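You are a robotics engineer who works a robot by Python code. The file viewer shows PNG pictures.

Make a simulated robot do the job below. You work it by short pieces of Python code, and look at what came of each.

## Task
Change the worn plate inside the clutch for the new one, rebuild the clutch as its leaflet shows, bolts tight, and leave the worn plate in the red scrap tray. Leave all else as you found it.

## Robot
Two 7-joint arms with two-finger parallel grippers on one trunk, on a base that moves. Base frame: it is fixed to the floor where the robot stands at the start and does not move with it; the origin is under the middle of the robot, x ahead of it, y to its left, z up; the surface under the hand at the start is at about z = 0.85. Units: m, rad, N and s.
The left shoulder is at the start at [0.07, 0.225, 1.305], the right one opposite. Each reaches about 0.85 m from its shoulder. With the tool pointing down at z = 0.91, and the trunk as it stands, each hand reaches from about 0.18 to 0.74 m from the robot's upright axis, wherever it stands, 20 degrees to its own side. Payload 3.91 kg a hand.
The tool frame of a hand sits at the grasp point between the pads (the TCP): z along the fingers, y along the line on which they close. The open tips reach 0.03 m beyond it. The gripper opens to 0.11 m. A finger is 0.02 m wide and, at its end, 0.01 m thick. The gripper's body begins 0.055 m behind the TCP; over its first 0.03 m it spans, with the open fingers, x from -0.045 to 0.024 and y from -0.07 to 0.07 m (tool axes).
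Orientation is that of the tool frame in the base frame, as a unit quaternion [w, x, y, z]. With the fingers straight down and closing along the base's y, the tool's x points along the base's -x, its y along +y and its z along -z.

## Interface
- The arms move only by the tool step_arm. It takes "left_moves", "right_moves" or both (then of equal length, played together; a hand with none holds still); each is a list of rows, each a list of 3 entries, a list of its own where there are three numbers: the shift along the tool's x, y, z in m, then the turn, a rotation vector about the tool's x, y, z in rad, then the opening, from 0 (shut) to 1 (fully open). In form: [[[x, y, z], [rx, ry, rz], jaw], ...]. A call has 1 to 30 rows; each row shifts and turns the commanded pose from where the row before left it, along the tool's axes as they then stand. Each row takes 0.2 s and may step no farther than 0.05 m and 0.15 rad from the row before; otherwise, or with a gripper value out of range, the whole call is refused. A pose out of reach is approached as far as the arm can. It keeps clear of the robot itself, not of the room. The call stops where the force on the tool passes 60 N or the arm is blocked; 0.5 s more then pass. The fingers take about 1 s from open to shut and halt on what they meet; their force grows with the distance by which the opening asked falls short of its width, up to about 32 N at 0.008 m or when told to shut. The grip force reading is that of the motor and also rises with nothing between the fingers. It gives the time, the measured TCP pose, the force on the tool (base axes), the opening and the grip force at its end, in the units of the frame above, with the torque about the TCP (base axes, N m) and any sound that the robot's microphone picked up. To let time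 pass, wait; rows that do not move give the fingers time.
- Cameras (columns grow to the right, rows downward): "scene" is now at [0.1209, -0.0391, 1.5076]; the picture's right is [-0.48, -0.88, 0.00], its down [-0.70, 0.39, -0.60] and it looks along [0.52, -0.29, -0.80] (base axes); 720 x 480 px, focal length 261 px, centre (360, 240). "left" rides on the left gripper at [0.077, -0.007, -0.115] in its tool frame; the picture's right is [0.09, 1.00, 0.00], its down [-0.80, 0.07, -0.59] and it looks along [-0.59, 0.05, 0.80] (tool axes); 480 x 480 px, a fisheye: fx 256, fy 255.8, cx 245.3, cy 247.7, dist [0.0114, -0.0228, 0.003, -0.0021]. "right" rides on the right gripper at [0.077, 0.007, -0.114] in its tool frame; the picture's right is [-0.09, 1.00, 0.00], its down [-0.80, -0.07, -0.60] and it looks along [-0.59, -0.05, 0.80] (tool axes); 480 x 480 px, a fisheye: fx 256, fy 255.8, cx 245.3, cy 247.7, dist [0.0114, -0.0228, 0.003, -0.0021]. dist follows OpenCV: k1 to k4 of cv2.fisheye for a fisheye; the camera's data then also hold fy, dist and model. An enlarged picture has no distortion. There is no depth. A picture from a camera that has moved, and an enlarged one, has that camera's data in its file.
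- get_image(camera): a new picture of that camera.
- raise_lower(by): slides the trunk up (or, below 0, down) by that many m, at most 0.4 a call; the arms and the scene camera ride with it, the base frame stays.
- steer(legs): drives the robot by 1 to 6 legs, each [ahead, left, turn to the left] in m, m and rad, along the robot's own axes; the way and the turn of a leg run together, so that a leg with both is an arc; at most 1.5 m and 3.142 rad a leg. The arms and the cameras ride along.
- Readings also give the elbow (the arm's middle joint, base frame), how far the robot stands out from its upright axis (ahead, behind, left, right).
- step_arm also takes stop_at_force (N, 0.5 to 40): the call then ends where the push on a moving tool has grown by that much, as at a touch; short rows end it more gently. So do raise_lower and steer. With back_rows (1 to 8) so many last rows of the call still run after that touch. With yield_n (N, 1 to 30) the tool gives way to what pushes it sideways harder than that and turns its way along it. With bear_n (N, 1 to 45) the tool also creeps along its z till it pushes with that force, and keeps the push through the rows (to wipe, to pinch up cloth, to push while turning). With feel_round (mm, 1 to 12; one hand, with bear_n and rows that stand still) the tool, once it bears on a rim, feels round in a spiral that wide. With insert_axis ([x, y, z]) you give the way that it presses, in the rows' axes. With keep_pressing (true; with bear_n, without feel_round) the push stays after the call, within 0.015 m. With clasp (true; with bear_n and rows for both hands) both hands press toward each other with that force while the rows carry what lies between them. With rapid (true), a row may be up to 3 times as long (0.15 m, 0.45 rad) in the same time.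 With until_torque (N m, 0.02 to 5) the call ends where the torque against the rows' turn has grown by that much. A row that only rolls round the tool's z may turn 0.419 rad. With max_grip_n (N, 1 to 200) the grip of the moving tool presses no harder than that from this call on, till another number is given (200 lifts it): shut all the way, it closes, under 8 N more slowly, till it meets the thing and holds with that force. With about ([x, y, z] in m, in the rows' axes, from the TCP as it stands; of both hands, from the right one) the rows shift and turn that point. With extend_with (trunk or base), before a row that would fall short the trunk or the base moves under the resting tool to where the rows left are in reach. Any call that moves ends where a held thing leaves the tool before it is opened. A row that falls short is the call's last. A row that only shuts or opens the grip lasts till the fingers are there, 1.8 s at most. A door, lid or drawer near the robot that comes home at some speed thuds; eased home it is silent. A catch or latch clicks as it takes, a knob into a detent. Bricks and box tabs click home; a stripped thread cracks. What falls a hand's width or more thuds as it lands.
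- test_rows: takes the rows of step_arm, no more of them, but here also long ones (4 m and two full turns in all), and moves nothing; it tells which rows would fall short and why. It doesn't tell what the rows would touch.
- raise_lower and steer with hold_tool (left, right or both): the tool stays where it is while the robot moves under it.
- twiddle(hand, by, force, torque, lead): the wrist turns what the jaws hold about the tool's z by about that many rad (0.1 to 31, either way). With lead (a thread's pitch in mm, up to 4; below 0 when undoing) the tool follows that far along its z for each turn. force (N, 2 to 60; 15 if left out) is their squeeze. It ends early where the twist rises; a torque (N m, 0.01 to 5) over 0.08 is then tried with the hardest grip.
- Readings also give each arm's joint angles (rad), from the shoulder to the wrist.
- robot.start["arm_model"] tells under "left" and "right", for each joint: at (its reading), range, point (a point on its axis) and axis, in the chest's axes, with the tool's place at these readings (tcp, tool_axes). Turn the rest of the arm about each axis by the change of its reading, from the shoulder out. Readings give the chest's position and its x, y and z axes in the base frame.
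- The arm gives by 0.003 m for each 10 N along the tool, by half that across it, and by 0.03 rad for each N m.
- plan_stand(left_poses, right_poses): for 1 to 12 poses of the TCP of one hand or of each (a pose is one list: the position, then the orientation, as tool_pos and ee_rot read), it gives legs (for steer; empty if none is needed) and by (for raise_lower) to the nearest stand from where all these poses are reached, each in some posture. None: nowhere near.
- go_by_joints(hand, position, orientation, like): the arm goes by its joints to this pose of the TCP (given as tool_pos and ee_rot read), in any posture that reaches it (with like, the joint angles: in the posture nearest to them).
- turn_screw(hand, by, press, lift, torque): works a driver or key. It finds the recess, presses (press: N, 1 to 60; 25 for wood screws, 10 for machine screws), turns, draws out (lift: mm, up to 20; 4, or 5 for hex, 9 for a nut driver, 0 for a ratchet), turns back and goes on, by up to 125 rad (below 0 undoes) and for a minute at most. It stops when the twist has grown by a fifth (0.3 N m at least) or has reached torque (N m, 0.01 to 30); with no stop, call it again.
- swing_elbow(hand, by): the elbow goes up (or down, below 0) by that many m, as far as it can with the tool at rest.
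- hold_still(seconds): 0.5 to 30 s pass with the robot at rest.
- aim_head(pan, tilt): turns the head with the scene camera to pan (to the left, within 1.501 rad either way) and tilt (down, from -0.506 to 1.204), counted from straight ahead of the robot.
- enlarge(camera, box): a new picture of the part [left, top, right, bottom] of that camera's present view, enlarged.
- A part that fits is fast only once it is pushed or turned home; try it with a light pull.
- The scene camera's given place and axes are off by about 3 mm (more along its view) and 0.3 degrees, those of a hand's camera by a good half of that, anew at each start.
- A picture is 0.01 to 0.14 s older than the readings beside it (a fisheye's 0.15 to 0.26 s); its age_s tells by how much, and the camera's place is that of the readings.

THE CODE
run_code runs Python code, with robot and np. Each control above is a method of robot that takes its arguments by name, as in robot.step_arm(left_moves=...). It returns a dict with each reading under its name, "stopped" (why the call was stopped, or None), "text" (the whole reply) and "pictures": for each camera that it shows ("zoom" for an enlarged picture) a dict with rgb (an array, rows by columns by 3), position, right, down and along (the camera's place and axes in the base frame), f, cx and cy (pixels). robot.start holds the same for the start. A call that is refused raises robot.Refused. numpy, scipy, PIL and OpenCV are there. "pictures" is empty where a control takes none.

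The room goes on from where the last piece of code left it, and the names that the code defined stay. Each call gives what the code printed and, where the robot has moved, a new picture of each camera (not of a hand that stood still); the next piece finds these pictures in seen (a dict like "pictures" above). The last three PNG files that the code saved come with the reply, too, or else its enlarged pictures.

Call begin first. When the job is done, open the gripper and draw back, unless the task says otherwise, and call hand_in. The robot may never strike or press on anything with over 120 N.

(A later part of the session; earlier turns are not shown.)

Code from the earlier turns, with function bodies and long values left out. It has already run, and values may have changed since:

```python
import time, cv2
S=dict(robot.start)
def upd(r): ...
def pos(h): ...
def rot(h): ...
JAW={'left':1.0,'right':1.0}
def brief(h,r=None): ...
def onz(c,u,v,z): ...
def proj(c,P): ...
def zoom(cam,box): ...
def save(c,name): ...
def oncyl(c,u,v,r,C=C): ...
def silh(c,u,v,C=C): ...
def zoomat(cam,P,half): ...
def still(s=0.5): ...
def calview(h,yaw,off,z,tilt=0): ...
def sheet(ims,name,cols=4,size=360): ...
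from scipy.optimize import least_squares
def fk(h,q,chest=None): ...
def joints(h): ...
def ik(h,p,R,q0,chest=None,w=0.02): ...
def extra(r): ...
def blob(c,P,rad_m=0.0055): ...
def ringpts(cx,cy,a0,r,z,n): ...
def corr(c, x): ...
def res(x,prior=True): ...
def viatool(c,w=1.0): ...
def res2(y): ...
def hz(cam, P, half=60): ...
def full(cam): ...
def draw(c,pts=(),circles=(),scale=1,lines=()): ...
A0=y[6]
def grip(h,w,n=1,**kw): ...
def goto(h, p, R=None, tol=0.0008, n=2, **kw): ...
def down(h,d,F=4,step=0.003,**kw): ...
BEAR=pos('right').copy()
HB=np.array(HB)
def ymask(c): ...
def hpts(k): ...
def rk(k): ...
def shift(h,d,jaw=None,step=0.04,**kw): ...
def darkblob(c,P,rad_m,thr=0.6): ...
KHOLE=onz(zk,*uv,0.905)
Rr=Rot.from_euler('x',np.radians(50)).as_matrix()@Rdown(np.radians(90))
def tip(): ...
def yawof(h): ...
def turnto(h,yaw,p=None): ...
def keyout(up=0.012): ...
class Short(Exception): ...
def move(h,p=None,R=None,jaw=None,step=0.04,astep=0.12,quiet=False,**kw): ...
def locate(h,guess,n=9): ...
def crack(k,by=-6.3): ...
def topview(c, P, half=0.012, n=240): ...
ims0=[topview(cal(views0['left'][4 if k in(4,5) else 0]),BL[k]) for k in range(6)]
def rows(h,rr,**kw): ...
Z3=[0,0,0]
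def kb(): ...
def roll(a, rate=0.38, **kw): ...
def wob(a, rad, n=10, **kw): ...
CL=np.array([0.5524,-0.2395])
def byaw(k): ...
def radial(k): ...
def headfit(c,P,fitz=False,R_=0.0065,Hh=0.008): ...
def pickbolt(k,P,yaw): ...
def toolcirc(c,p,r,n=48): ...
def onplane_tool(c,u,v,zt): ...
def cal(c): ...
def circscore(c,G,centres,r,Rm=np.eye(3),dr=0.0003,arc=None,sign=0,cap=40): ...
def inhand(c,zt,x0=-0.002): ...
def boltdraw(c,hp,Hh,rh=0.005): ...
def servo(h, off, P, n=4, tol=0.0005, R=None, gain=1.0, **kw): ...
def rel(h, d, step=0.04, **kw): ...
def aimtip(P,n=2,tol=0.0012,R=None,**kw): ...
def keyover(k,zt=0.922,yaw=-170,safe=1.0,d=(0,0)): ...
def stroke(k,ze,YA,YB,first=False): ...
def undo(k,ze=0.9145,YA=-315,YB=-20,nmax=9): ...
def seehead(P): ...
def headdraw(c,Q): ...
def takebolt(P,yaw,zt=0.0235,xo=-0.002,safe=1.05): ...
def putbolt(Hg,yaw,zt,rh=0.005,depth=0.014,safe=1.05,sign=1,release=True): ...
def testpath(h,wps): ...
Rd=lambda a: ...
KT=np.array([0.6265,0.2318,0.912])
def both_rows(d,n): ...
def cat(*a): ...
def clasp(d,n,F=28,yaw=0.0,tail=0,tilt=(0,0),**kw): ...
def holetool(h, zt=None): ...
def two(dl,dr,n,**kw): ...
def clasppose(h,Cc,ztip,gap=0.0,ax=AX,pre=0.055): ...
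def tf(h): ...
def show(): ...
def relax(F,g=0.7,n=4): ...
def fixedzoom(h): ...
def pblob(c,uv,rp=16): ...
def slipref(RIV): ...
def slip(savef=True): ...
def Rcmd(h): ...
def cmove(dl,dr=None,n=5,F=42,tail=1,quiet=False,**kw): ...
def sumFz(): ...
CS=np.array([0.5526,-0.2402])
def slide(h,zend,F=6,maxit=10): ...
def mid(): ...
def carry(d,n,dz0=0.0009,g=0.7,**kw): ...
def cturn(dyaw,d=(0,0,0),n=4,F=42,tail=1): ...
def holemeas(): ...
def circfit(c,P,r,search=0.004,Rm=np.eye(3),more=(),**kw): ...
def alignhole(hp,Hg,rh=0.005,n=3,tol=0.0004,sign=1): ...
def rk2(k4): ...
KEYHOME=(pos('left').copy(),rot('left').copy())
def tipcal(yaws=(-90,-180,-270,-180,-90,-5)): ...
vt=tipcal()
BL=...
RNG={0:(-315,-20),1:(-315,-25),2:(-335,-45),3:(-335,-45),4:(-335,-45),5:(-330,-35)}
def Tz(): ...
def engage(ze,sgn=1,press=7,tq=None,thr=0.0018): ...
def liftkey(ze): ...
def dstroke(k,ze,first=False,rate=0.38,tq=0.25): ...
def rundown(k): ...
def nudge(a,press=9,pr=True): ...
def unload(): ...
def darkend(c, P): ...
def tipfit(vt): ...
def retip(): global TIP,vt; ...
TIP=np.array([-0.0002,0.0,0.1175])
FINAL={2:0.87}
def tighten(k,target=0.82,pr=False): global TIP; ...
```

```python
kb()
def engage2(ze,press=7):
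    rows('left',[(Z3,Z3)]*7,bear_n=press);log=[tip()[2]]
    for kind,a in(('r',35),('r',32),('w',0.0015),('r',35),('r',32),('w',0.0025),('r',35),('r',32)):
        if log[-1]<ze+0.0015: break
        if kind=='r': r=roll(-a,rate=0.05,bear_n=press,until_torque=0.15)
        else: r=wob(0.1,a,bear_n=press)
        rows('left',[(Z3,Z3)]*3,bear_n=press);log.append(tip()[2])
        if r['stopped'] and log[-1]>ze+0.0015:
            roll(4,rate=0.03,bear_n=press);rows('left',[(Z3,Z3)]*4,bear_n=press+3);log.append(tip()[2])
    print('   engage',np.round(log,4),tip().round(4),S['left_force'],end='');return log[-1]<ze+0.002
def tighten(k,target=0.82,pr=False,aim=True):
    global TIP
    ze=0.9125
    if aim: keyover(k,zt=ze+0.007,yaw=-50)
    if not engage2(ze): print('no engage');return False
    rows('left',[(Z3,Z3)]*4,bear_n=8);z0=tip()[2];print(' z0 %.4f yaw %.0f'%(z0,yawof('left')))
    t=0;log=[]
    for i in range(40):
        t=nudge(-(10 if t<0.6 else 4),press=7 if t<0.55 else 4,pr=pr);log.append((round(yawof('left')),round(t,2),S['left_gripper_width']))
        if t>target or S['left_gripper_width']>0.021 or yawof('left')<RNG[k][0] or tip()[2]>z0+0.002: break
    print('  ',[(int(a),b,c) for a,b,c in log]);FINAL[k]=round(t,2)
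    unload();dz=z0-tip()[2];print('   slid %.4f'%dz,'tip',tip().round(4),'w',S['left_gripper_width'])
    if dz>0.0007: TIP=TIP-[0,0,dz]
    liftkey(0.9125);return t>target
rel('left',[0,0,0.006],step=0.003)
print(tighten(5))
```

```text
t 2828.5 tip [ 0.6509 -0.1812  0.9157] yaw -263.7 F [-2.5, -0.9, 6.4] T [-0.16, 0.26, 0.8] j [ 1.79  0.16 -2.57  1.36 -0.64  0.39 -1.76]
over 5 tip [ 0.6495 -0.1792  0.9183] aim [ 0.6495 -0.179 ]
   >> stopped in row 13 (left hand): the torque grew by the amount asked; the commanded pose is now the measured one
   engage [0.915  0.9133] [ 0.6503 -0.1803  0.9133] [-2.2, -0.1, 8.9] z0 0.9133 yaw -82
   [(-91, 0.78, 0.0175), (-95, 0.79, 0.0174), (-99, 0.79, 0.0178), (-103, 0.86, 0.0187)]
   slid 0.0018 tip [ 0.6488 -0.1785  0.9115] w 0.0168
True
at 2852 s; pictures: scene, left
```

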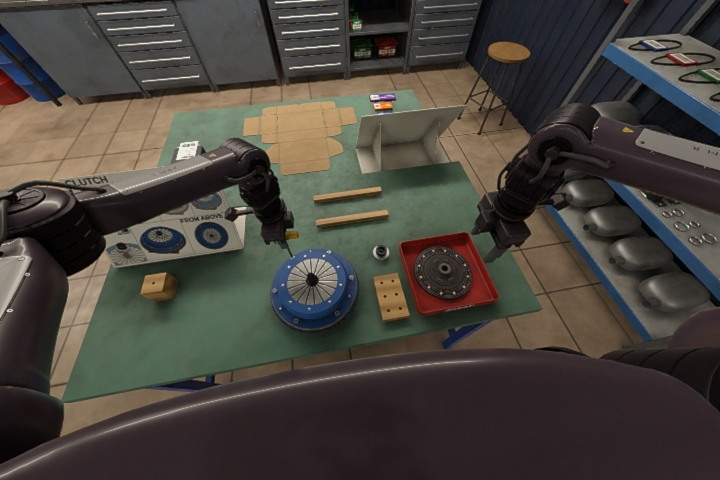

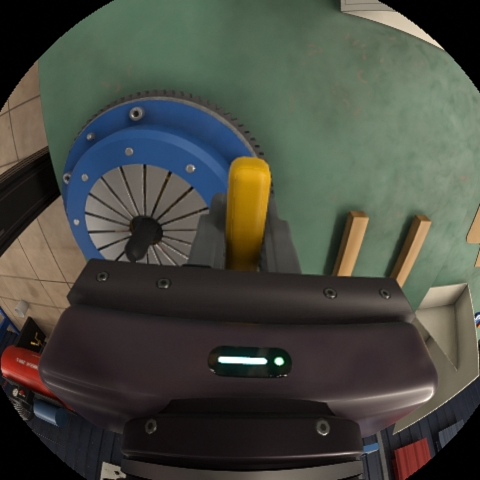

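```python
TIP=np.array([-0.0002,0.0,0.1166])
def engage2(ze,press=7):
    rows('left',[(Z3,Z3)]*7,bear_n=press);log=[tip()[2]]
    for kind,a in(('r',35),('r',32),('w',0.0015),('r',35),('r',32),('w',0.0025),('r',35),('r',32)):
        if log[-1]<ze+0.0016: break
        if kind=='r': r=roll(-a,rate=0.05,bear_n=press,until_torque=0.15)
        else: r=wob(0.1,a,bear_n=press)
        rows('left',[(Z3,Z3)]*3,bear_n=press);log.append(tip()[2])
        if (r['stopped'] or Tz()>0.12) and log[-1]>ze+0.0012:
            unload();roll(3,rate=0.03,bear_n=press);rows('left',[(Z3,Z3)]*4,bear_n=press+4);log.append(tip()[2])
    print('   engage',np.round(log,4),tip().round(4),S['left_force'],'Tz',Tz(),end='');return log[-1]<ze+0.002
def tighten(k,target=0.82,pr=False):
    global TIP
    ze=0.9124;keyover(k,zt=ze+0.007,yaw=-50)
    if not engage2(ze): print('no engage');return False
    rows('left',[(Z3,Z3)]*4,bear_n=8);z0=tip()[2];print(' z0 %.4f yaw %.0f'%(z0,yawof('left')))
    t=0;log=[]
    for i in range(40):
        t=nudge(-(8 if t<0.6 else 4),press=7 if t<0.55 else 4,pr=pr);log.append((round(yawof('left')),round(t,2),S['left_gripper_width']))
        if t>target or S['left_gripper_width']>0.021 or yawof('left')<RNG[k][0] or tip()[2]>z0+0.0025: break
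    print('  ',[(int(a),b,c) for a,b,c in log]);FINAL[k]=round(t,2)
    unload();dz=0.9124-tip()[2];print('   short by %.4f'%dz,'tip',tip().round(4),'w',S['left_gripper_width'])
    TIP=TIP-[0,0,0.6*dz]
    liftkey(0.9125);return t>target
for k in(3,0):
    if not tighten(k): break
print(FINAL,TIP)
```

```text
over 3 tip [ 0.5566 -0.3541  0.9202] aim [ 0.5564 -0.3536]
   >> stopped in row 6 (left hand): the torque grew by the amount asked; the commanded pose is now the measured one
   engage [0.9158 0.9134] [ 0.5561 -0.3525  0.9134] [-0.5, 1.4, 7.2] Tz 0.03 z0 0.9134 yaw -62
   [(-69, 0.64, 0.0169), (-73, 0.6, 0.0169), (-77, 0.7, 0.0169), (-81, 0.69, 0.0172), (-85, 0.68, 0.0172), (-89, 0.77, 0.0173), (-93, 0.7, 0.0173), (-97, 0.81, 0.0176), (-100, 0.84, 0.018)]
   short by -0.0008 tip [ 0.5578 -0.3545  0.9132] w 0.0172
over 0 tip [ 0.5472 -0.1249  0.9195] aim [ 0.5483 -0.1255]
   >> stopped in row 10 (left hand): the torque grew by the amount asked; the commanded pose is now the measured one
   engage [0.9167 0.9131] [ 0.549  -0.1273  0.9131] [-0.9, 0.0, 7.4] Tz 0.04 z0 0.9131 yaw -73
   [(-80, 0.44, 0.0172), (-88, 0.47, 0.0172), (-96, 0.53, 0.0172), (-104, 0.59, 0.0172), (-112, 0.67, 0.0173), (-116, 0.61, 0.0173), (-120, 0.71, 0.0173), (-124, 0.7, 0.0176), (-128, 0.75, 0.0176), (-132, 0.82, 0.0176), (-136, 0.83, 0.0177)]
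   short by -0.0015 tip [ 0.5478 -0.1261  0.9139] w 0.0171
{2: 0.87, 5: 0.86, 3: 0.84, 0: 0.83} [-0.0002      0.          0.11799402]
at 2918 s; pictures: scene, left
```

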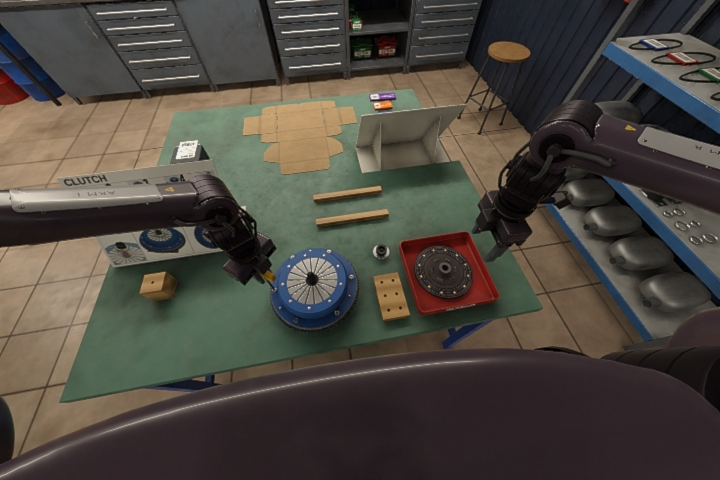

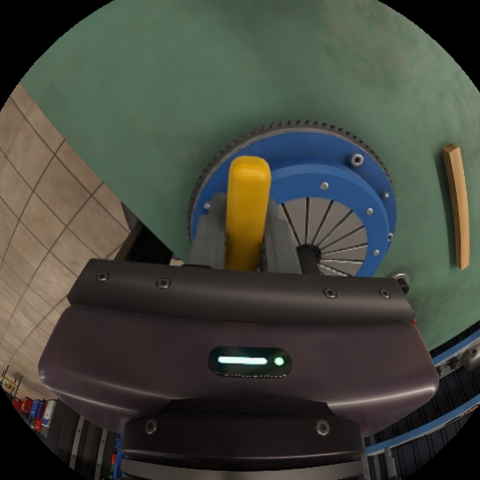

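```python
TIP=np.array([-0.0002,0.0,0.1173])
for k in(4,1):
    if not tighten(k): break
print(FINAL,TIP)
```

```text
over 4 tip [ 0.6535 -0.2941  0.9198] aim [ 0.6535 -0.2932]
   >> stopped in row 10 (left hand): the torque grew by the amount asked; the commanded pose is now the measured one
   engage [0.9153 0.9132] [ 0.6527 -0.2924  0.9132] [-2.2, 1.8, 7.6] Tz 0.08 z0 0.9132 yaw -71
   [(-78, 0.3, 0.0169), (-86, 0.31, 0.0169), (-94, 0.37, 0.0169), (-102, 0.4, 0.0169), (-110, 0.5, 0.0169), (-118, 0.52, 0.0169), (-126, 0.59, 0.017), (-134, 0.64, 0.017), (-138, 0.65, 0.0173), (-142, 0.7, 0.0173), (-145, 0.7, 0.0173), (-150, 0.76, 0.0173), (-154, 0.72, 0.0176), (-157, 0.81, 0.0175), (-161, 0.83, 0.0177)]
   short by -0.0014 tip [ 0.6526 -0.2932  0.9138] w 0.0172
over 1 tip [ 0.45   -0.1865  0.9197] aim [ 0.4514 -0.186 ]
   engage [0.912] [ 0.4507 -0.1843  0.912 ] [0.6, -0.5, 7.9] Tz -0.01 z0 0.9120 yaw -50
   [(-58, 0.19, 0.0172), (-65, 0.29, 0.0172), (-73, 0.37, 0.0172), (-81, 0.37, 0.0172), (-89, 0.42, 0.0172), (-97, 0.5, 0.0172), (-105, 0.55, 0.0173), (-113, 0.58, 0.0173), (-121, 0.6, 0.0173), (-129, 0.7, 0.0173), (-133, 0.76, 0.0173), (-137, 0.77, 0.0173), (-140, 0.81, 0.0174), (-145, 0.77, 0.0178), (-149, 0.85, 0.0184)]
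   short by 0.0008 tip [ 0.4513 -0.1862  0.9116] w 0.0173
{2: 0.87, 5: 0.86, 3: 0.84, 0: 0.83, 4: 0.83, 1: 0.85} [-0.0002      0.          0.11763706]
at 3003 s; pictures: scene, left
```

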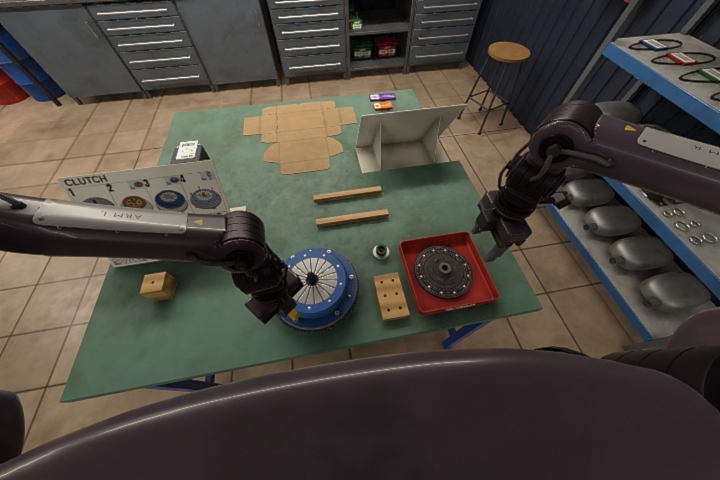

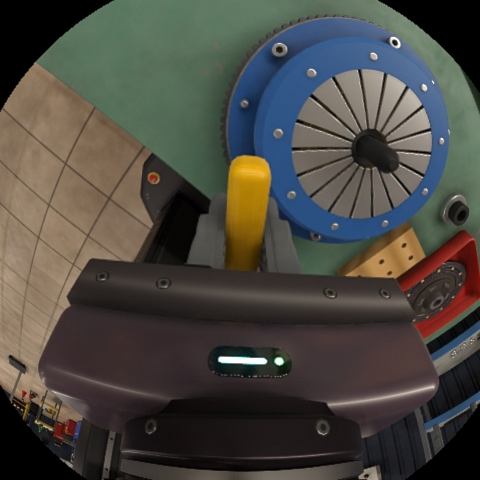

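```python
for k in(2,5): tighten(k,target=0.76)
rel('left',[0,0,0.09])
ims={}
for yaw,ks in((-170,(0,4,5)),(-20,(1,2,3))):
    turnto('left',yaw,np.array([*CL,1.13])+Rd(yaw)@[-0.03,0,0]);still()
    g,c=locate('left',[*CL,A0,0.941])
    for k in ks: ims[k]=topview(hz('left',BL[k],40),BL[k]+[0,0,0.001])
sheet([ims[k] for k in range(6)]+ims0,'s.png',6,240)
```

```text
over 2 tip [ 0.455  -0.301   0.9204] aim [ 0.4556 -0.3001]
   engage [0.9149 0.9121] [ 0.4563 -0.2992  0.9121] [0.4, 0.2, 6.0] Tz 0.02 z0 0.9121 yaw -85
   [(-91, 0.84, 0.0182)]
   short by -0.0003 tip [ 0.4558 -0.301   0.9127] w 0.0174
over 5 tip [ 0.6487 -0.1792  0.9192] aim [ 0.6495 -0.179 ]
   >> stopped in row 7 (left hand): the torque grew by the amount asked; the commanded pose is now the measured one
   engage [0.9148 0.9145 0.9121] [ 0.6483 -0.1793  0.9121] [-2.3, 0.9, 7.1] Tz 0.13 z0 0.9121 yaw -98
   [(-105, 0.83, 0.0186)]
   short by 0.0003 tip [ 0.6484 -0.1794  0.9121] w 0.0171
left n 8 centre [ 0.5535 -0.2401] ang 91.69 z 0.9394 rms 0.07
left n 8 centre [ 0.553  -0.2393] ang 91.79 z 0.9406 rms 0.08
at 3050 s; pictures: scene, left, s.png
```

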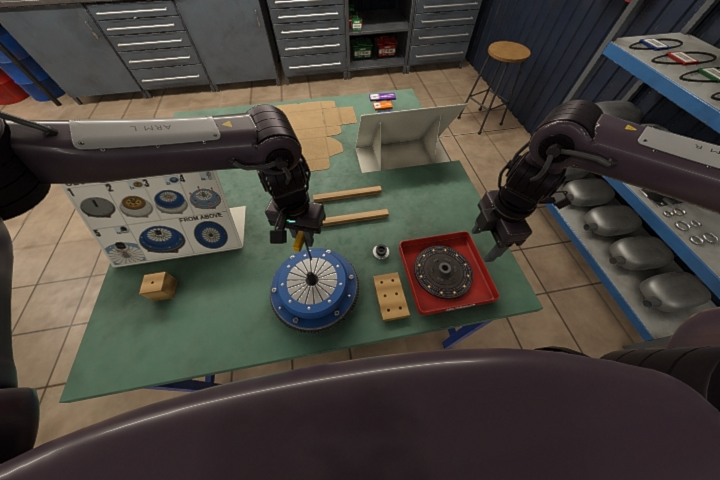

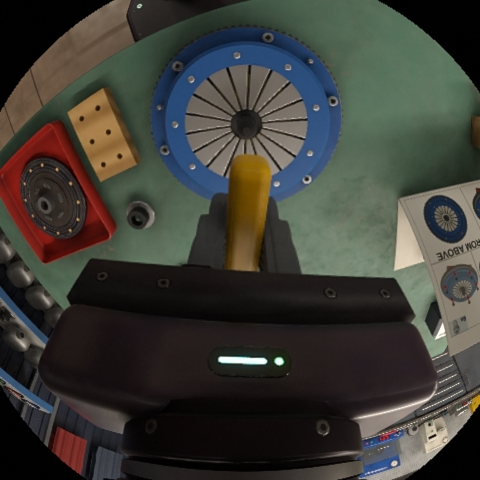

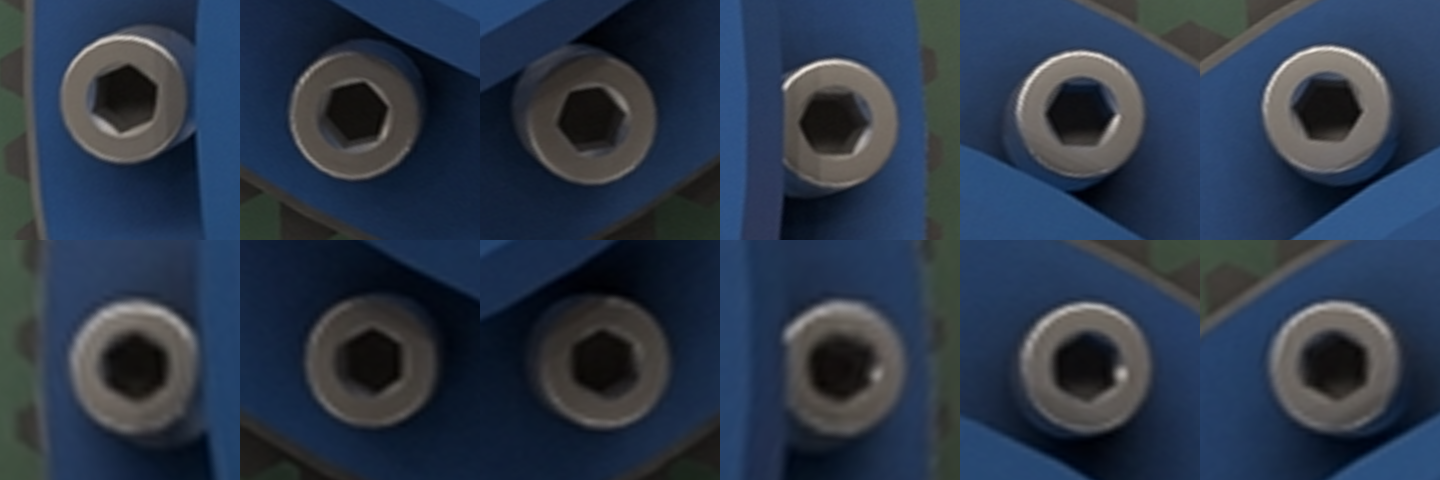

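```python
turnto('left',-88,np.array([0.52,-0.02,1.15]))
r=upd(robot.steer(legs=[[0.0,0.16,-0.005]]));extra(r);print(S['robot x, y, heading'],r['stopped'])
r=upd(robot.raise_lower(by=-0.05));print(S['trunk travel left (down, up)'])
r=move('left',[0.626,0.228,1.10],KEYHOME[1]);still()
c=hz('left',KHOLE,40);KH,sc=circfit(c,KHOLE,0.0044,0.006,sign=1);print(KH,sc,KHOLE)
e=np.array([KH[0],KH[1]+0.0004,0.912])-tip();rel('left',e,step=0.02);print(tip())
r=rel('left',[0,0,-0.016],step=0.002,stop_at_force=3);print(tip(),S['left_force'])
z=hz('scene',KT,40)
```

```text
[0.1092, -0.1564, -0.001] None
[-0.887, 0.053]
left t 3057.9 pos [0.628, 0.2278, 1.0999] z [-0.     0.003 -1.   ] yaw -87.4 F [0.2, -0.1, -0.8] T [-0.02, -0.02, 0.03] w 0.017 gf 32.1 stopped None
[0.62704804 0.23359054 0.905     ] 38.88328 [0.62623554 0.23140304 0.905     ]
[0.62600152 0.23323276 0.91158131]
[0.62580152 0.23303276 0.89608131] [0.4, -0.1, -0.7]
at 3062 s; pictures: scene, right, left, 2416_zoom.png, 2420_zoom.png
```

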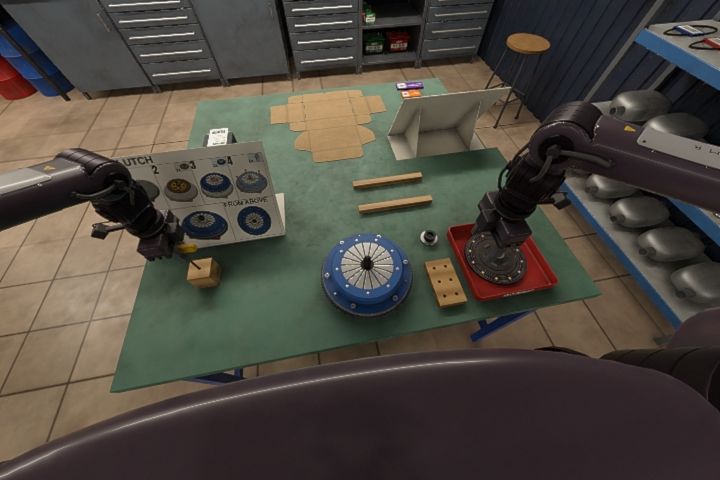

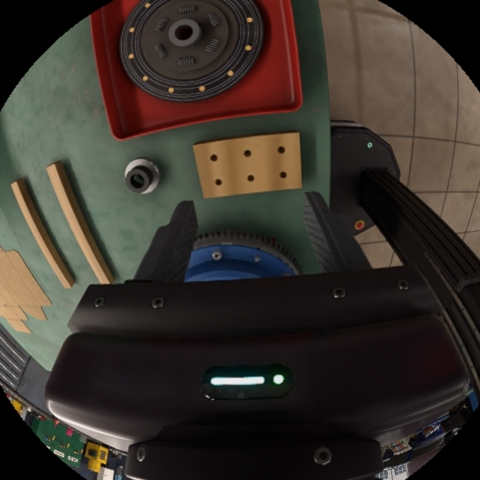

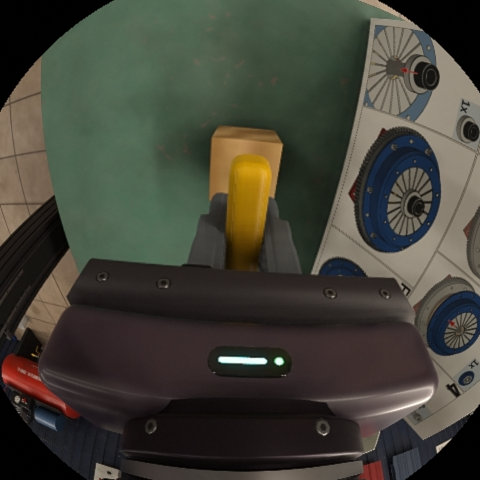

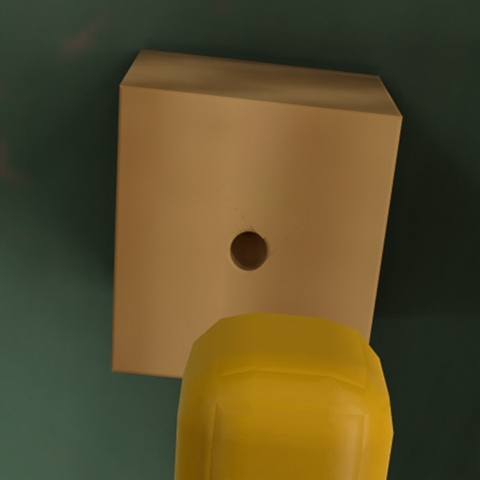

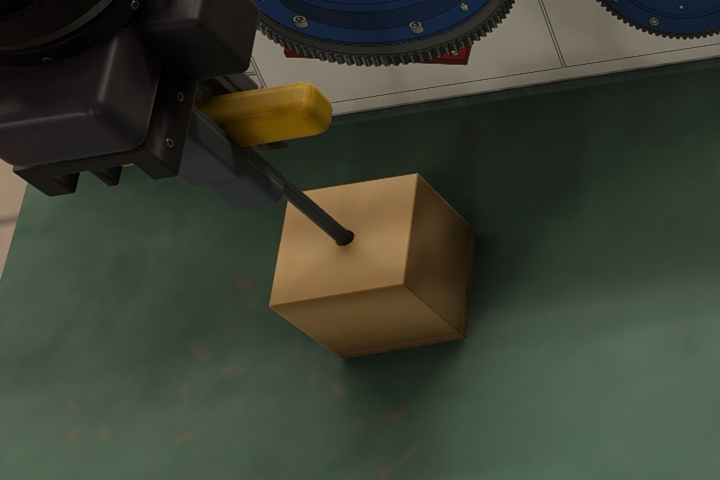

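```python
r=rel('left',[0,0,-0.046],step=0.003,stop_at_force=4);print(tip(),S['left_force'])
assert tip()[2]<0.861
grip('left',0.05);rel('left',[0,0,0.11],step=0.02)
r=move('left',[0.48,0.15,1.12],Rd(-88),jaw=1.0)
JAW['right']=0.06/0.11
r=move('right',[BEAR[0],BEAR[1],1.0],Rd(90));r=move('right',[BEAR[0],BEAR[1],0.925],Rd(90),step=0.015);still()
Q=np.array([BEAR[0],BEAR[1],0.878]);c=hz('right',Q,50)
Q,sc=circfit(c,Q,0.019,0.005,more=[(0,0.0115,dict(cap=25))],cap=25);e=Q-(pos('right')+rot('right')@[0,0,0.047]);print(Q,sc,e)
i1=draw(c,[],[(Q,0.0115),(Q,0.019)])
if np.linalg.norm(e[:2])<0.004: rel('right',[e[0],e[1],0])
r=rel('right',[0,0,0.895-pos('right')[2]],step=0.003,stop_at_force=4);brief('right')
grip('right',0.0,max_grip_n=20);still();brief('right');zg=pos('right')[2]
rel('right',[0,0,0.02],step=0.005);rel('right',[0,0,0.14],step=0.02);still();brief('right')
c=hz('right',pos('right')+[0,0,-0.02],50)
P,sc=circfit(c,c['tp']+c['tR']@np.array([0,0,zg-0.878]),0.019,0.004,c['tR'],more=[(0,0.0115,dict(cap=25))],cap=25);HP=c['tR'].T@(P-c['tp']);print(HP,sc)
sheet([i1,draw(c,[],[],1,[toolcirc(c,HP,0.019),toolcirc(c,HP,0.0115)])],'s.png',2,600)
```

```text
>> stopped in row 16 (left hand): the force on the tool changed by as much as was asked; the commanded pose now lies on the row's line, as far along as the tool got
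[0.62603901 0.23236272 0.85548135] [0.4, -0.2, -0.3]
left t 3070.6 pos [0.4801, 0.1499, 1.1204] z [-0.001  0.001 -1.   ] yaw -88.4 F [-0.3, 0.1, 0.4] T [0.01, 0.0, -0.02] w 0.1097 gf 0.0 stopped None
right t 3073.4 pos [0.6614, -0.467, 0.9999] z [-0.001  0.001 -1.   ] yaw 90.3 F [-0.3, 0.1, -0.2] T [0.04, -0.03, -0.02] w 0.0597 gf 0.0 stopped None
right t 3075.0 pos [0.6609, -0.4694, 0.9252] z [-0.003  0.    -1.   ] yaw 89.8 F [-0.6, -0.2, 0.3] T [-0.01, -0.03, 0.0] w 0.0597 gf 0.0 stopped None
[ 0.66562187 -0.46623854  0.878     ] 2.0185766 [ 0.00435483  0.00286127 -0.00020019]
right t 3078.6 pos [0.6617, -0.47, 0.8942] z [-0.003  0.    -1.   ] yaw 89.8 F [-0.3, 1.2, -0.3] T [0.01, 0.02, 0.01] w 0.0597 gf 0.0 stopped None
right t 3081.7 pos [0.6616, -0.4702, 0.8943] z [-0.004 -0.004 -1.   ] yaw 89.8 F [0.9, 0.2, -0.4] T [-0.03, 0.03, -0.01] w 0.0 gf 6.0 stopped None
right t 3085.6 pos [0.6612, -0.4707, 1.054] z [-0.004 -0.004 -1.   ] yaw 89.8 F [0.2, -0.5, -0.1] T [0.0, -0.02, 0.01] w 0.0 gf 4.8 stopped None
[-0.0029375   0.00385417  0.0163    ] 9.221611
at 3086 s; pictures: scene, right, left, s.png
```

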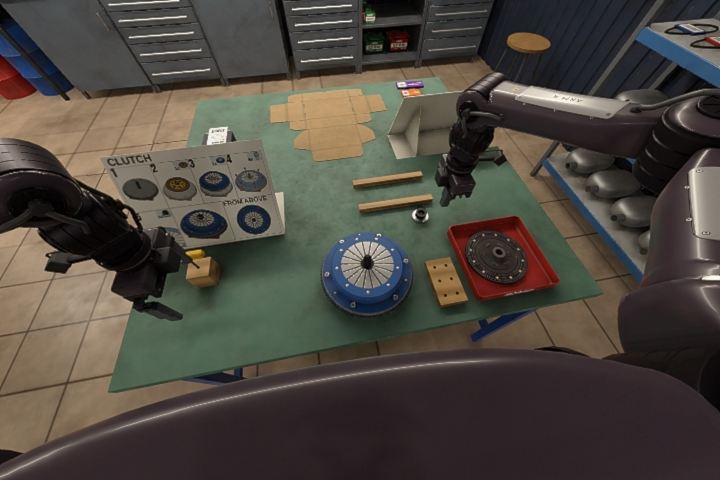

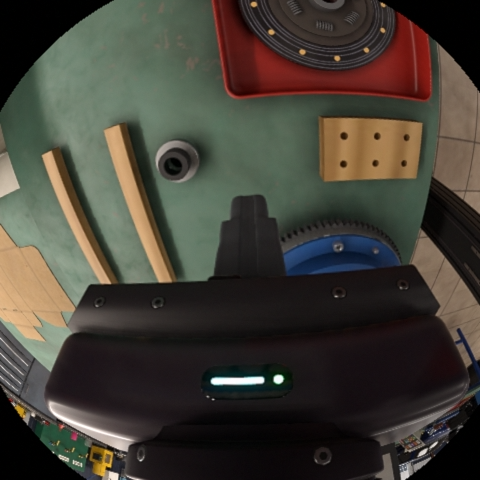

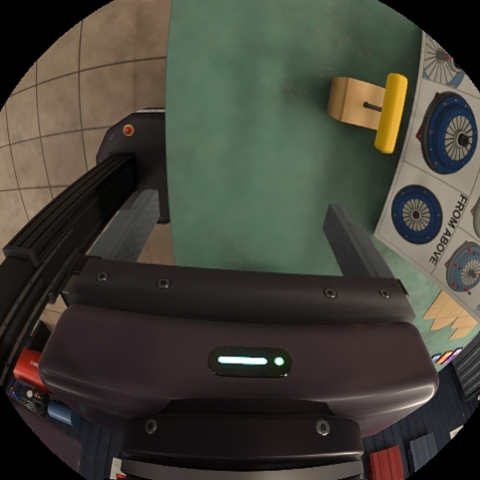

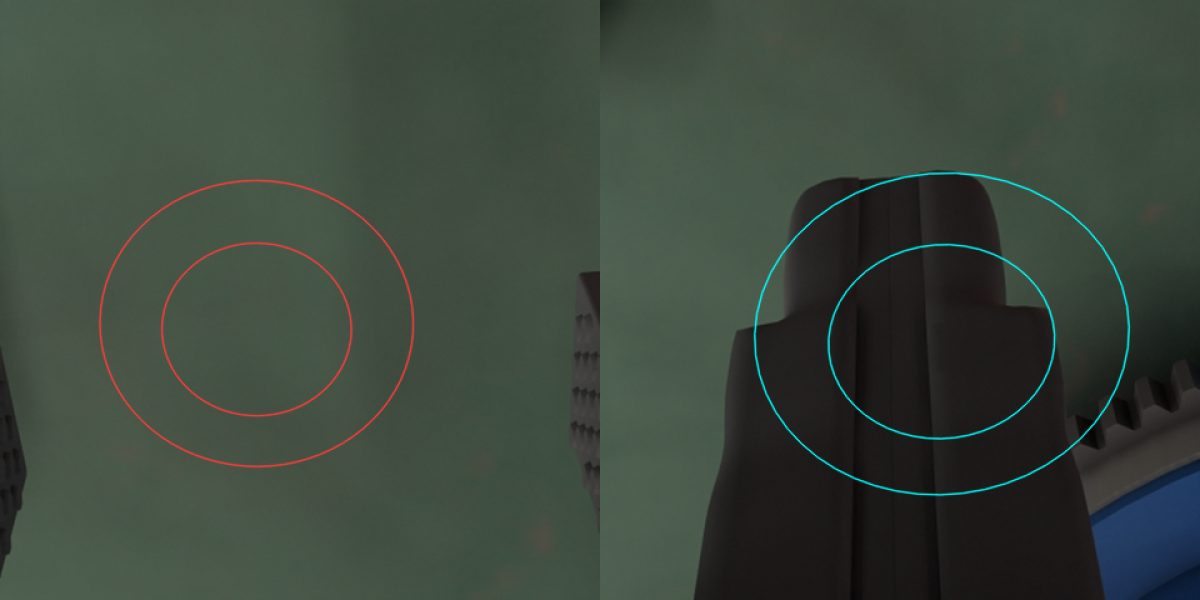

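```python
print(joints('right'),S['right_elbow'],S['trunk travel left (down, up)'])
grip('right',0.06);still()
c=full('right');Q0=onz(c,175,164,0.878);print(Q0)
c=hz('right',Q0,45);Q,sc=circfit(c,Q0,0.019,0.008,more=[(0,0.0115,dict(cap=25))],cap=25);print(Q,sc)
cb=hz('right',HB[4],70);hb=[circfit(cb,h_,0.005,0.006,sign=1)[0] for h_ in HB];print('block holes moved mm',((np.array(hb)-HB)[:,:2]*1000).round(1).tolist())
sheet([draw(c,[],[(Q,0.0115),(Q,0.019),([Q[0],Q[1],0.861],0.028)]),draw(cb,[],[(h_,0.005) for h_ in HB])],'s.png',2,600)
testpath('right',[([Q[0],Q[1],1.0],Rd(90)),([Q[0],Q[1],0.89],Rd(90))])
z=zoom('scene',[330,160,570,320]);save(z,'s2.png')
```

```text
[ 1.649  0.777 -1.937  1.316 -1.285  0.129  0.552] [0.4025, -0.5796, 1.3953] [-0.884, 0.056]
[ 0.74881114 -0.46491212  0.878     ]
[ 0.75122781 -0.46145379  0.878     ] 46.498962
block holes moved mm [[-2.1, 1.5], [-2.1, 1.3], [-2.1, 1.2], [-2.3, 1.4], [-2.3, 1.5], [-2.2, 1.2]]
right hand would fall short: row 2 (row 2: joint 3 at its end (1 is at the shoulder); short by 0.037 m and 0.0 rad; another posture of the arm reaches the last pose; with extend_with the robot looks for a place from which the rows are in reach)
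at 3087 s; pictures: scene, right, s.png, s2.png
```

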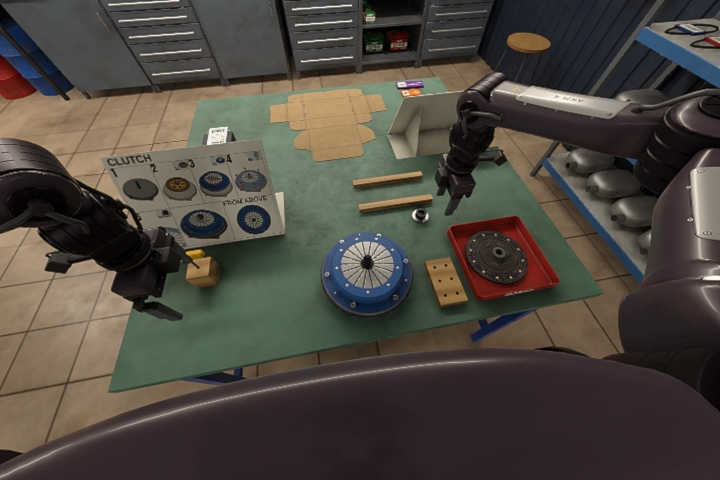

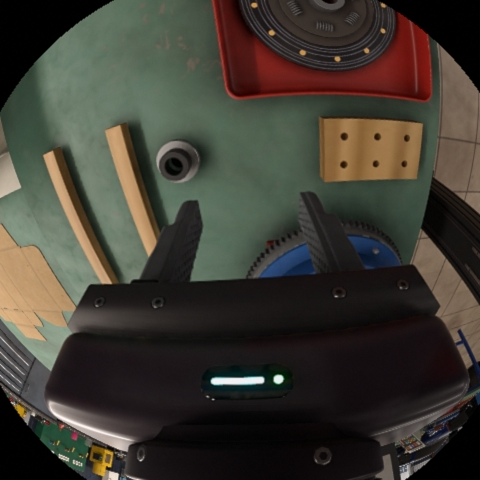

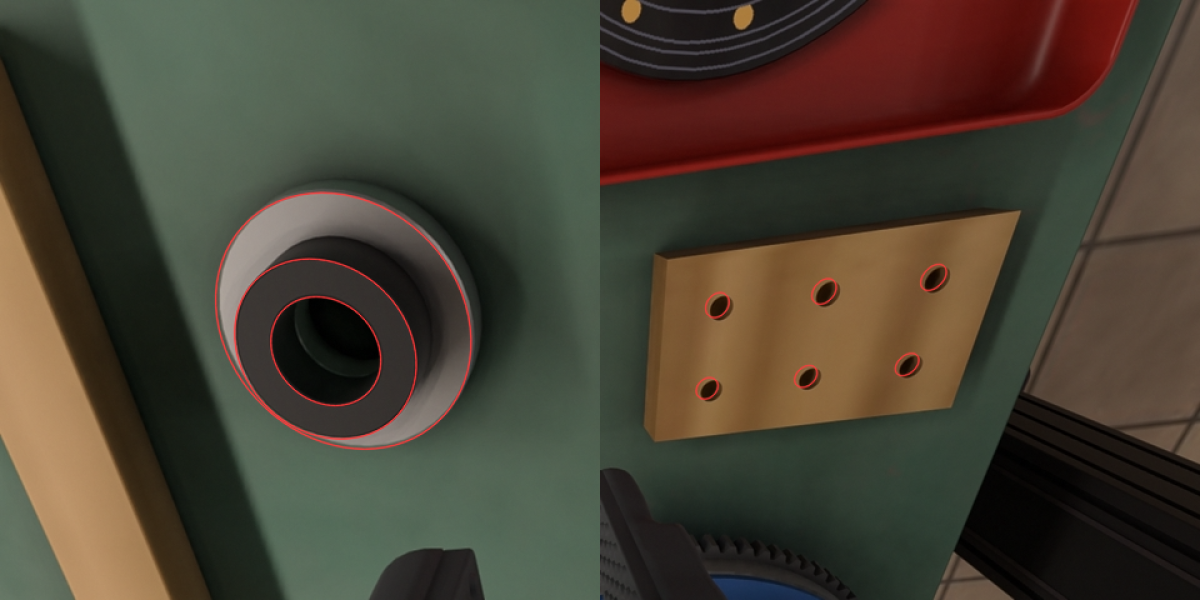

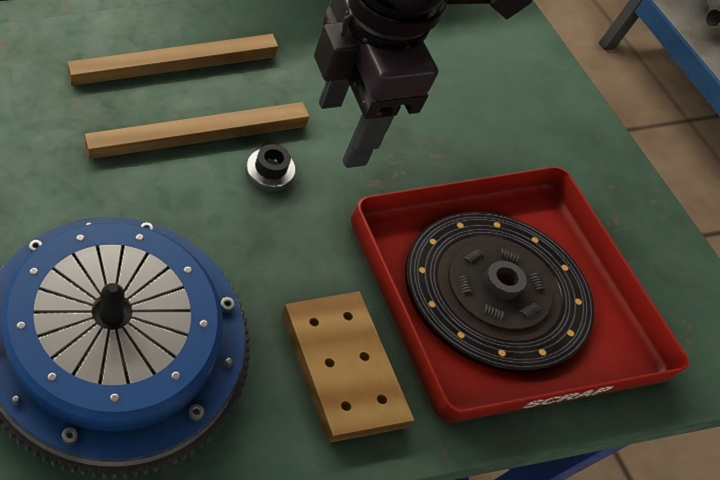

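```python
r=upd(robot.steer(legs=[[0.07,0.0,0.0]]));extra(r);print(S['robot x, y, heading'],r['stopped'])
testpath('right',[([Q[0],Q[1],1.0],Rd(90)),([Q[0],Q[1],0.89],Rd(90))])
def seebear(Q,s=0.006):
    still();c=hz('right',Q,50);Q,sc=circfit(c,Q,0.019,s,more=[(0,0.0115,dict(cap=25))],cap=25);print('bearing',Q.round(4),'score %.0f'%sc)
    if sc<25: save(c,'s.png');raise Short('bearing not seen')
    return c,Q
r=move('right',[Q[0],Q[1],1.0],Rd(90),step=0.02);c,Q=seebear(Q)
r=move('right',[Q[0],Q[1],0.925],Rd(90),step=0.01);c,Q=seebear(Q)
e=Q-(pos('right')+rot('right')@[0,0,0.047]);print(e);i1=draw(c,[],[(Q,0.0115),(Q,0.019)])
rel('right',[e[0],e[1],0])
r=rel('right',[0,0,0.8955-pos('right')[2]],step=0.003,stop_at_force=4);brief('right')
grip('right',0.0,max_grip_n=20);still();brief('right');zg=pos('right')[2]
assert 0.035<S['right_gripper_width']<0.04
rel('right',[0,0,0.02],step=0.005);rel('right',[0,0,0.15],step=0.02);still();brief('right')
c=hz('right',pos('right')+[0,0,-0.02],50)
P,sc=circfit(c,c['tp']+c['tR']@np.array([0,0,zg-0.878]),0.019,0.004,c['tR'],more=[(0,0.0115,dict(cap=25))],cap=25);HP=c['tR'].T@(P-c['tp']);print(HP,sc)
sheet([i1,draw(c,[],[],1,[toolcirc(c,HP,0.019),toolcirc(c,HP,0.0115)])],'s.png',2,600)
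```

```text
[0.1761, -0.1545, -0.001] None
every row is in reach
right t 3089.7 pos [0.7494, -0.4624, 1.0008] z [-0.006  0.003 -1.   ] yaw 89.7 F [-0.6, -0.1, 0.1] T [-0.01, -0.01, 0.01] w 0.0602 gf 0.0 stopped None
bearing [ 0.75  -0.463  0.878] score 42
right t 3092.3 pos [0.751, -0.4617, 0.9237] z [ 0.001  0.001 -1.   ] yaw 90.3 F [-0.5, 0.6, -0.5] T [0.02, 0.0, -0.04] w 0.0602 gf 0.0 stopped None
bearing [ 0.7497 -0.461   0.878 ] score 33
[-0.00167144  0.00028542  0.00089953]
right t 3095.7 pos [0.7501, -0.461, 0.8938] z [ 0.001  0.001 -1.   ] yaw 90.3 F [0.1, -1.1, -0.6] T [0.01, 0.04, 0.03] w 0.0602 gf 0.0 stopped None
right t 3097.7 pos [0.7498, -0.4611, 0.8942] z [ 0. -0. -1.] yaw 90.5 F [0.4, 0.4, 0.7] T [0.04, 0.02, -0.01] w 0.0371 gf 18.5 stopped None
right t 3101.5 pos [0.7493, -0.4616, 1.0642] z [ 0.001 -0.001 -1.   ] yaw 90.5 F [0.4, -0.1, -2.0] T [0.01, 0.01, 0.02] w 0.0371 gf 18.2 stopped None
[-0.00033333 -0.00039583  0.0162    ] 33.57644
at 3102 s; pictures: scene, right, left, s.png
```

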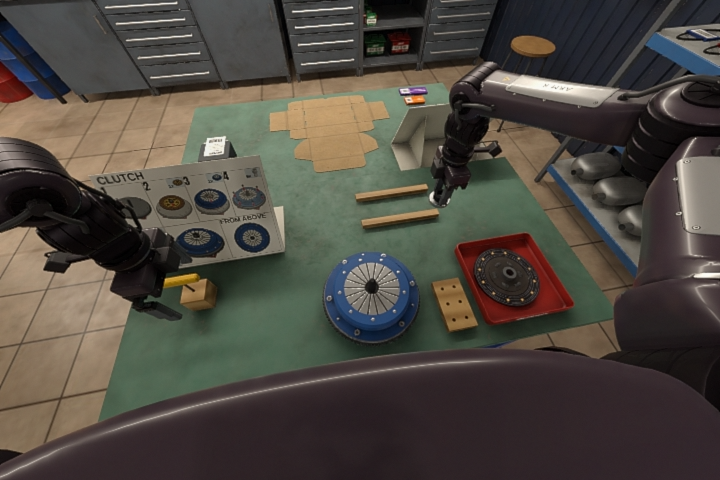

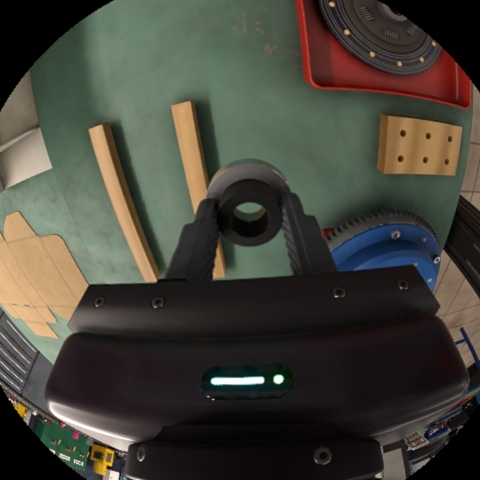

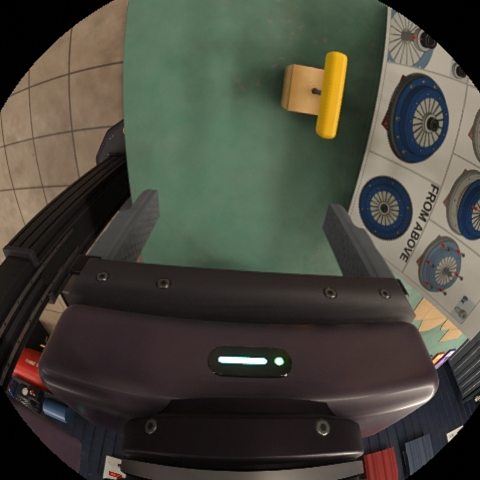

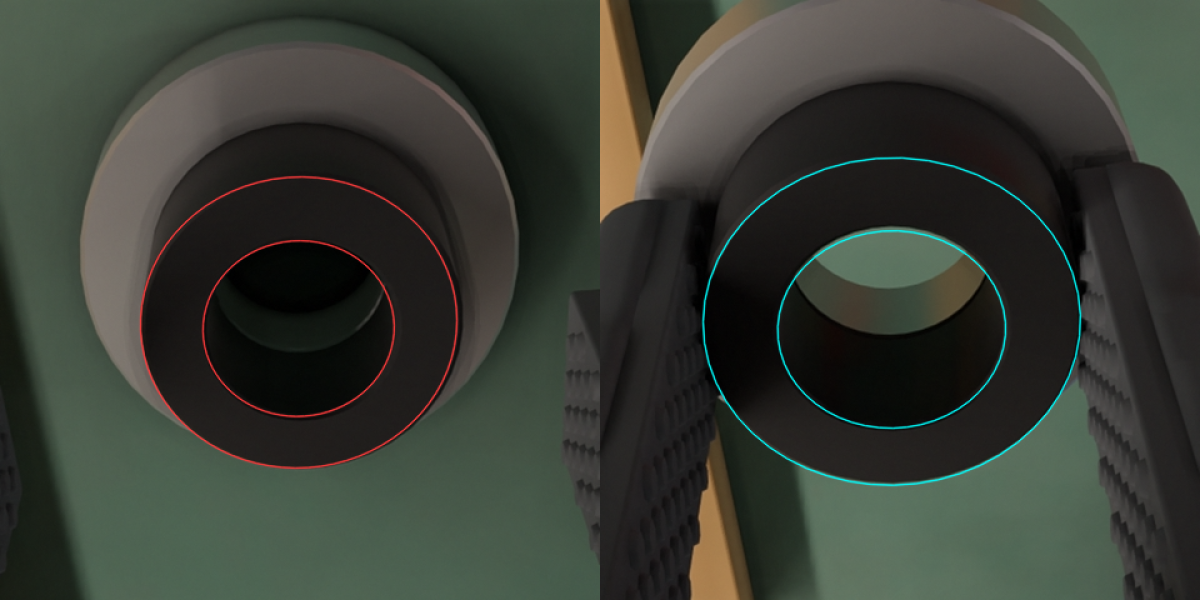

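```python
r=upd(robot.steer(legs=[[-0.07,0.0,0.0]]));extra(r);print(S['robot x, y, heading'],r['stopped'])
R=Rd(90)
r=move('right',np.array([*CS,1.07])-R@HP*[1,1,0],R,step=0.02);still()
g,c=locate('right',[*CS,A0,0.9425])
e=np.array([g[0],g[1],0])-(pos('right')+rot('right')@HP);print(e[:2])
assert np.linalg.norm(e[:2])<0.004
rel('right',[e[0],e[1],1.04-pos('right')[2]],step=0.008)
ok=slide('right',0.9865,4);print(ok)
z=hz('right',pos('right')+[0,0,-0.02],60)
```

```text
[0.1047, -0.1555, -0.0] None
right t 3106.8 pos [0.5555, -0.241, 1.0702] z [ 0. -0. -1.] yaw 90.3 F [0.6, 0.5, -2.4] T [0.0, 0.01, 0.04] w 0.0371 gf 18.2 stopped None
right n 6 centre [ 0.5517 -0.238 ] ang 91.80 z 0.9433 rms 0.10
[-0.00302129  0.00179552]
right t 3112.4 pos [0.553, -0.2385, 1.0074] z [ 0.    -0.003 -1.   ] yaw 90.5 F [0.2, -1.1, -1.4] T [-0.01, 0.01, 0.0] w 0.0371 gf 18.7 stopped None
   >> stopped in row 14 (right hand): the force on the tool changed by as much as was asked; the commanded pose now lies on the row's line, as far along as the tool got
right t 3116.2 pos [0.5514, -0.2397, 0.9874] z [-0.001 -0.001 -1.   ] yaw 90.3 F [0.4, 1.3, -1.0] T [0.01, 0.04, -0.02] w 0.0371 gf 18.9 stopped None
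True
at 3116 s; pictures: scene, right, left, 2474_zoom.png, 2481_zoom.png
```

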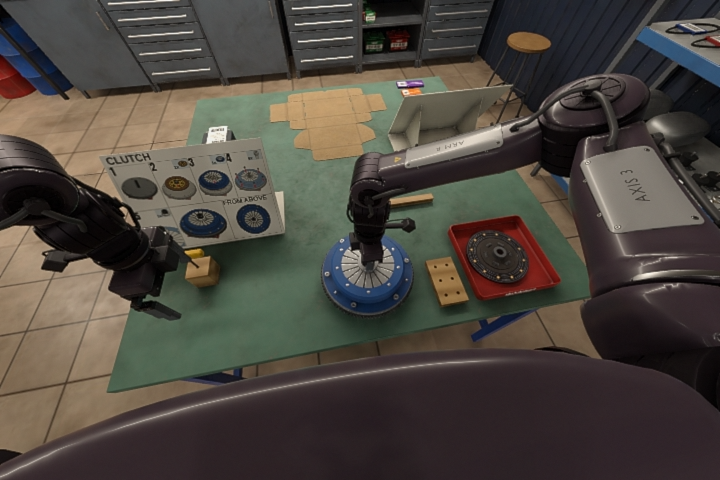

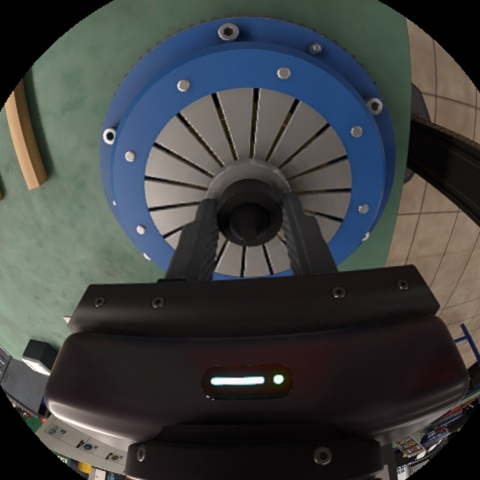

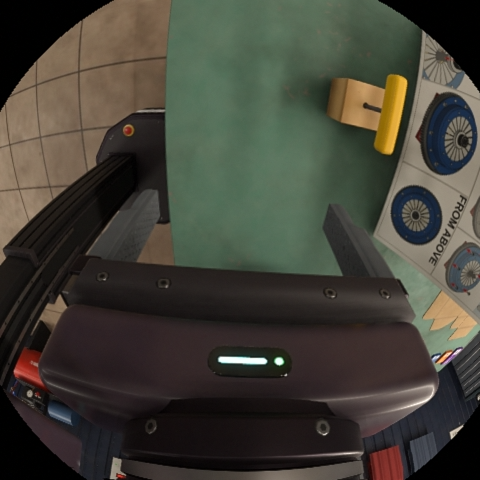

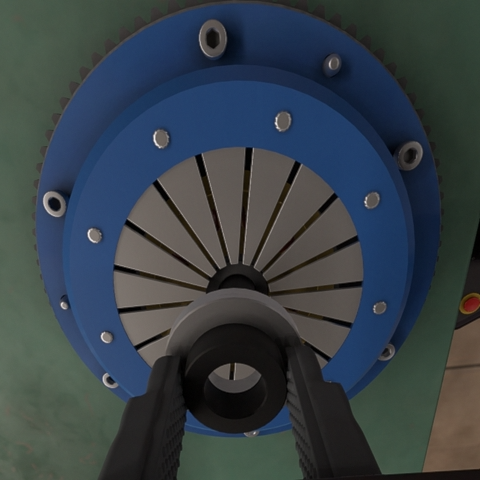

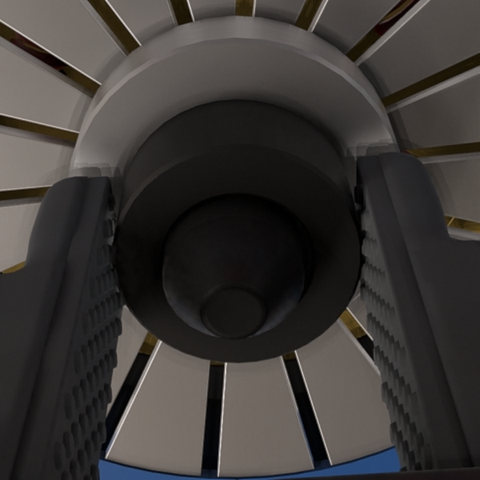

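```python
brief('right')
grip('right',0.06)
brief('right')
rel('right',[0,0,0.10],step=0.01)
brief('right')
```

```text
right t 3116.2 pos [0.5514, -0.2397, 0.9874] z [-0.001 -0.001 -1.   ] yaw 90.3 F [0.4, 1.3, -1.0] T [0.01, 0.04, -0.02] w 0.0371 gf 18.9 stopped None
right t 3117.5 pos [0.5515, -0.2393, 0.9873] z [-0.003 -0.003 -1.   ] yaw 90.3 F [0.4, 0.0, -0.1] T [0.02, -0.01, -0.02] w 0.0604 gf 0.1 stopped None
right t 3119.8 pos [0.5526, -0.2385, 1.0878] z [ 0.    -0.003 -1.   ] yaw 90.3 F [0.2, 0.4, -0.1] T [0.01, -0.04, -0.03] w 0.0604 gf 0.0 stopped None
at 3120 s; pictures: scene, right
```

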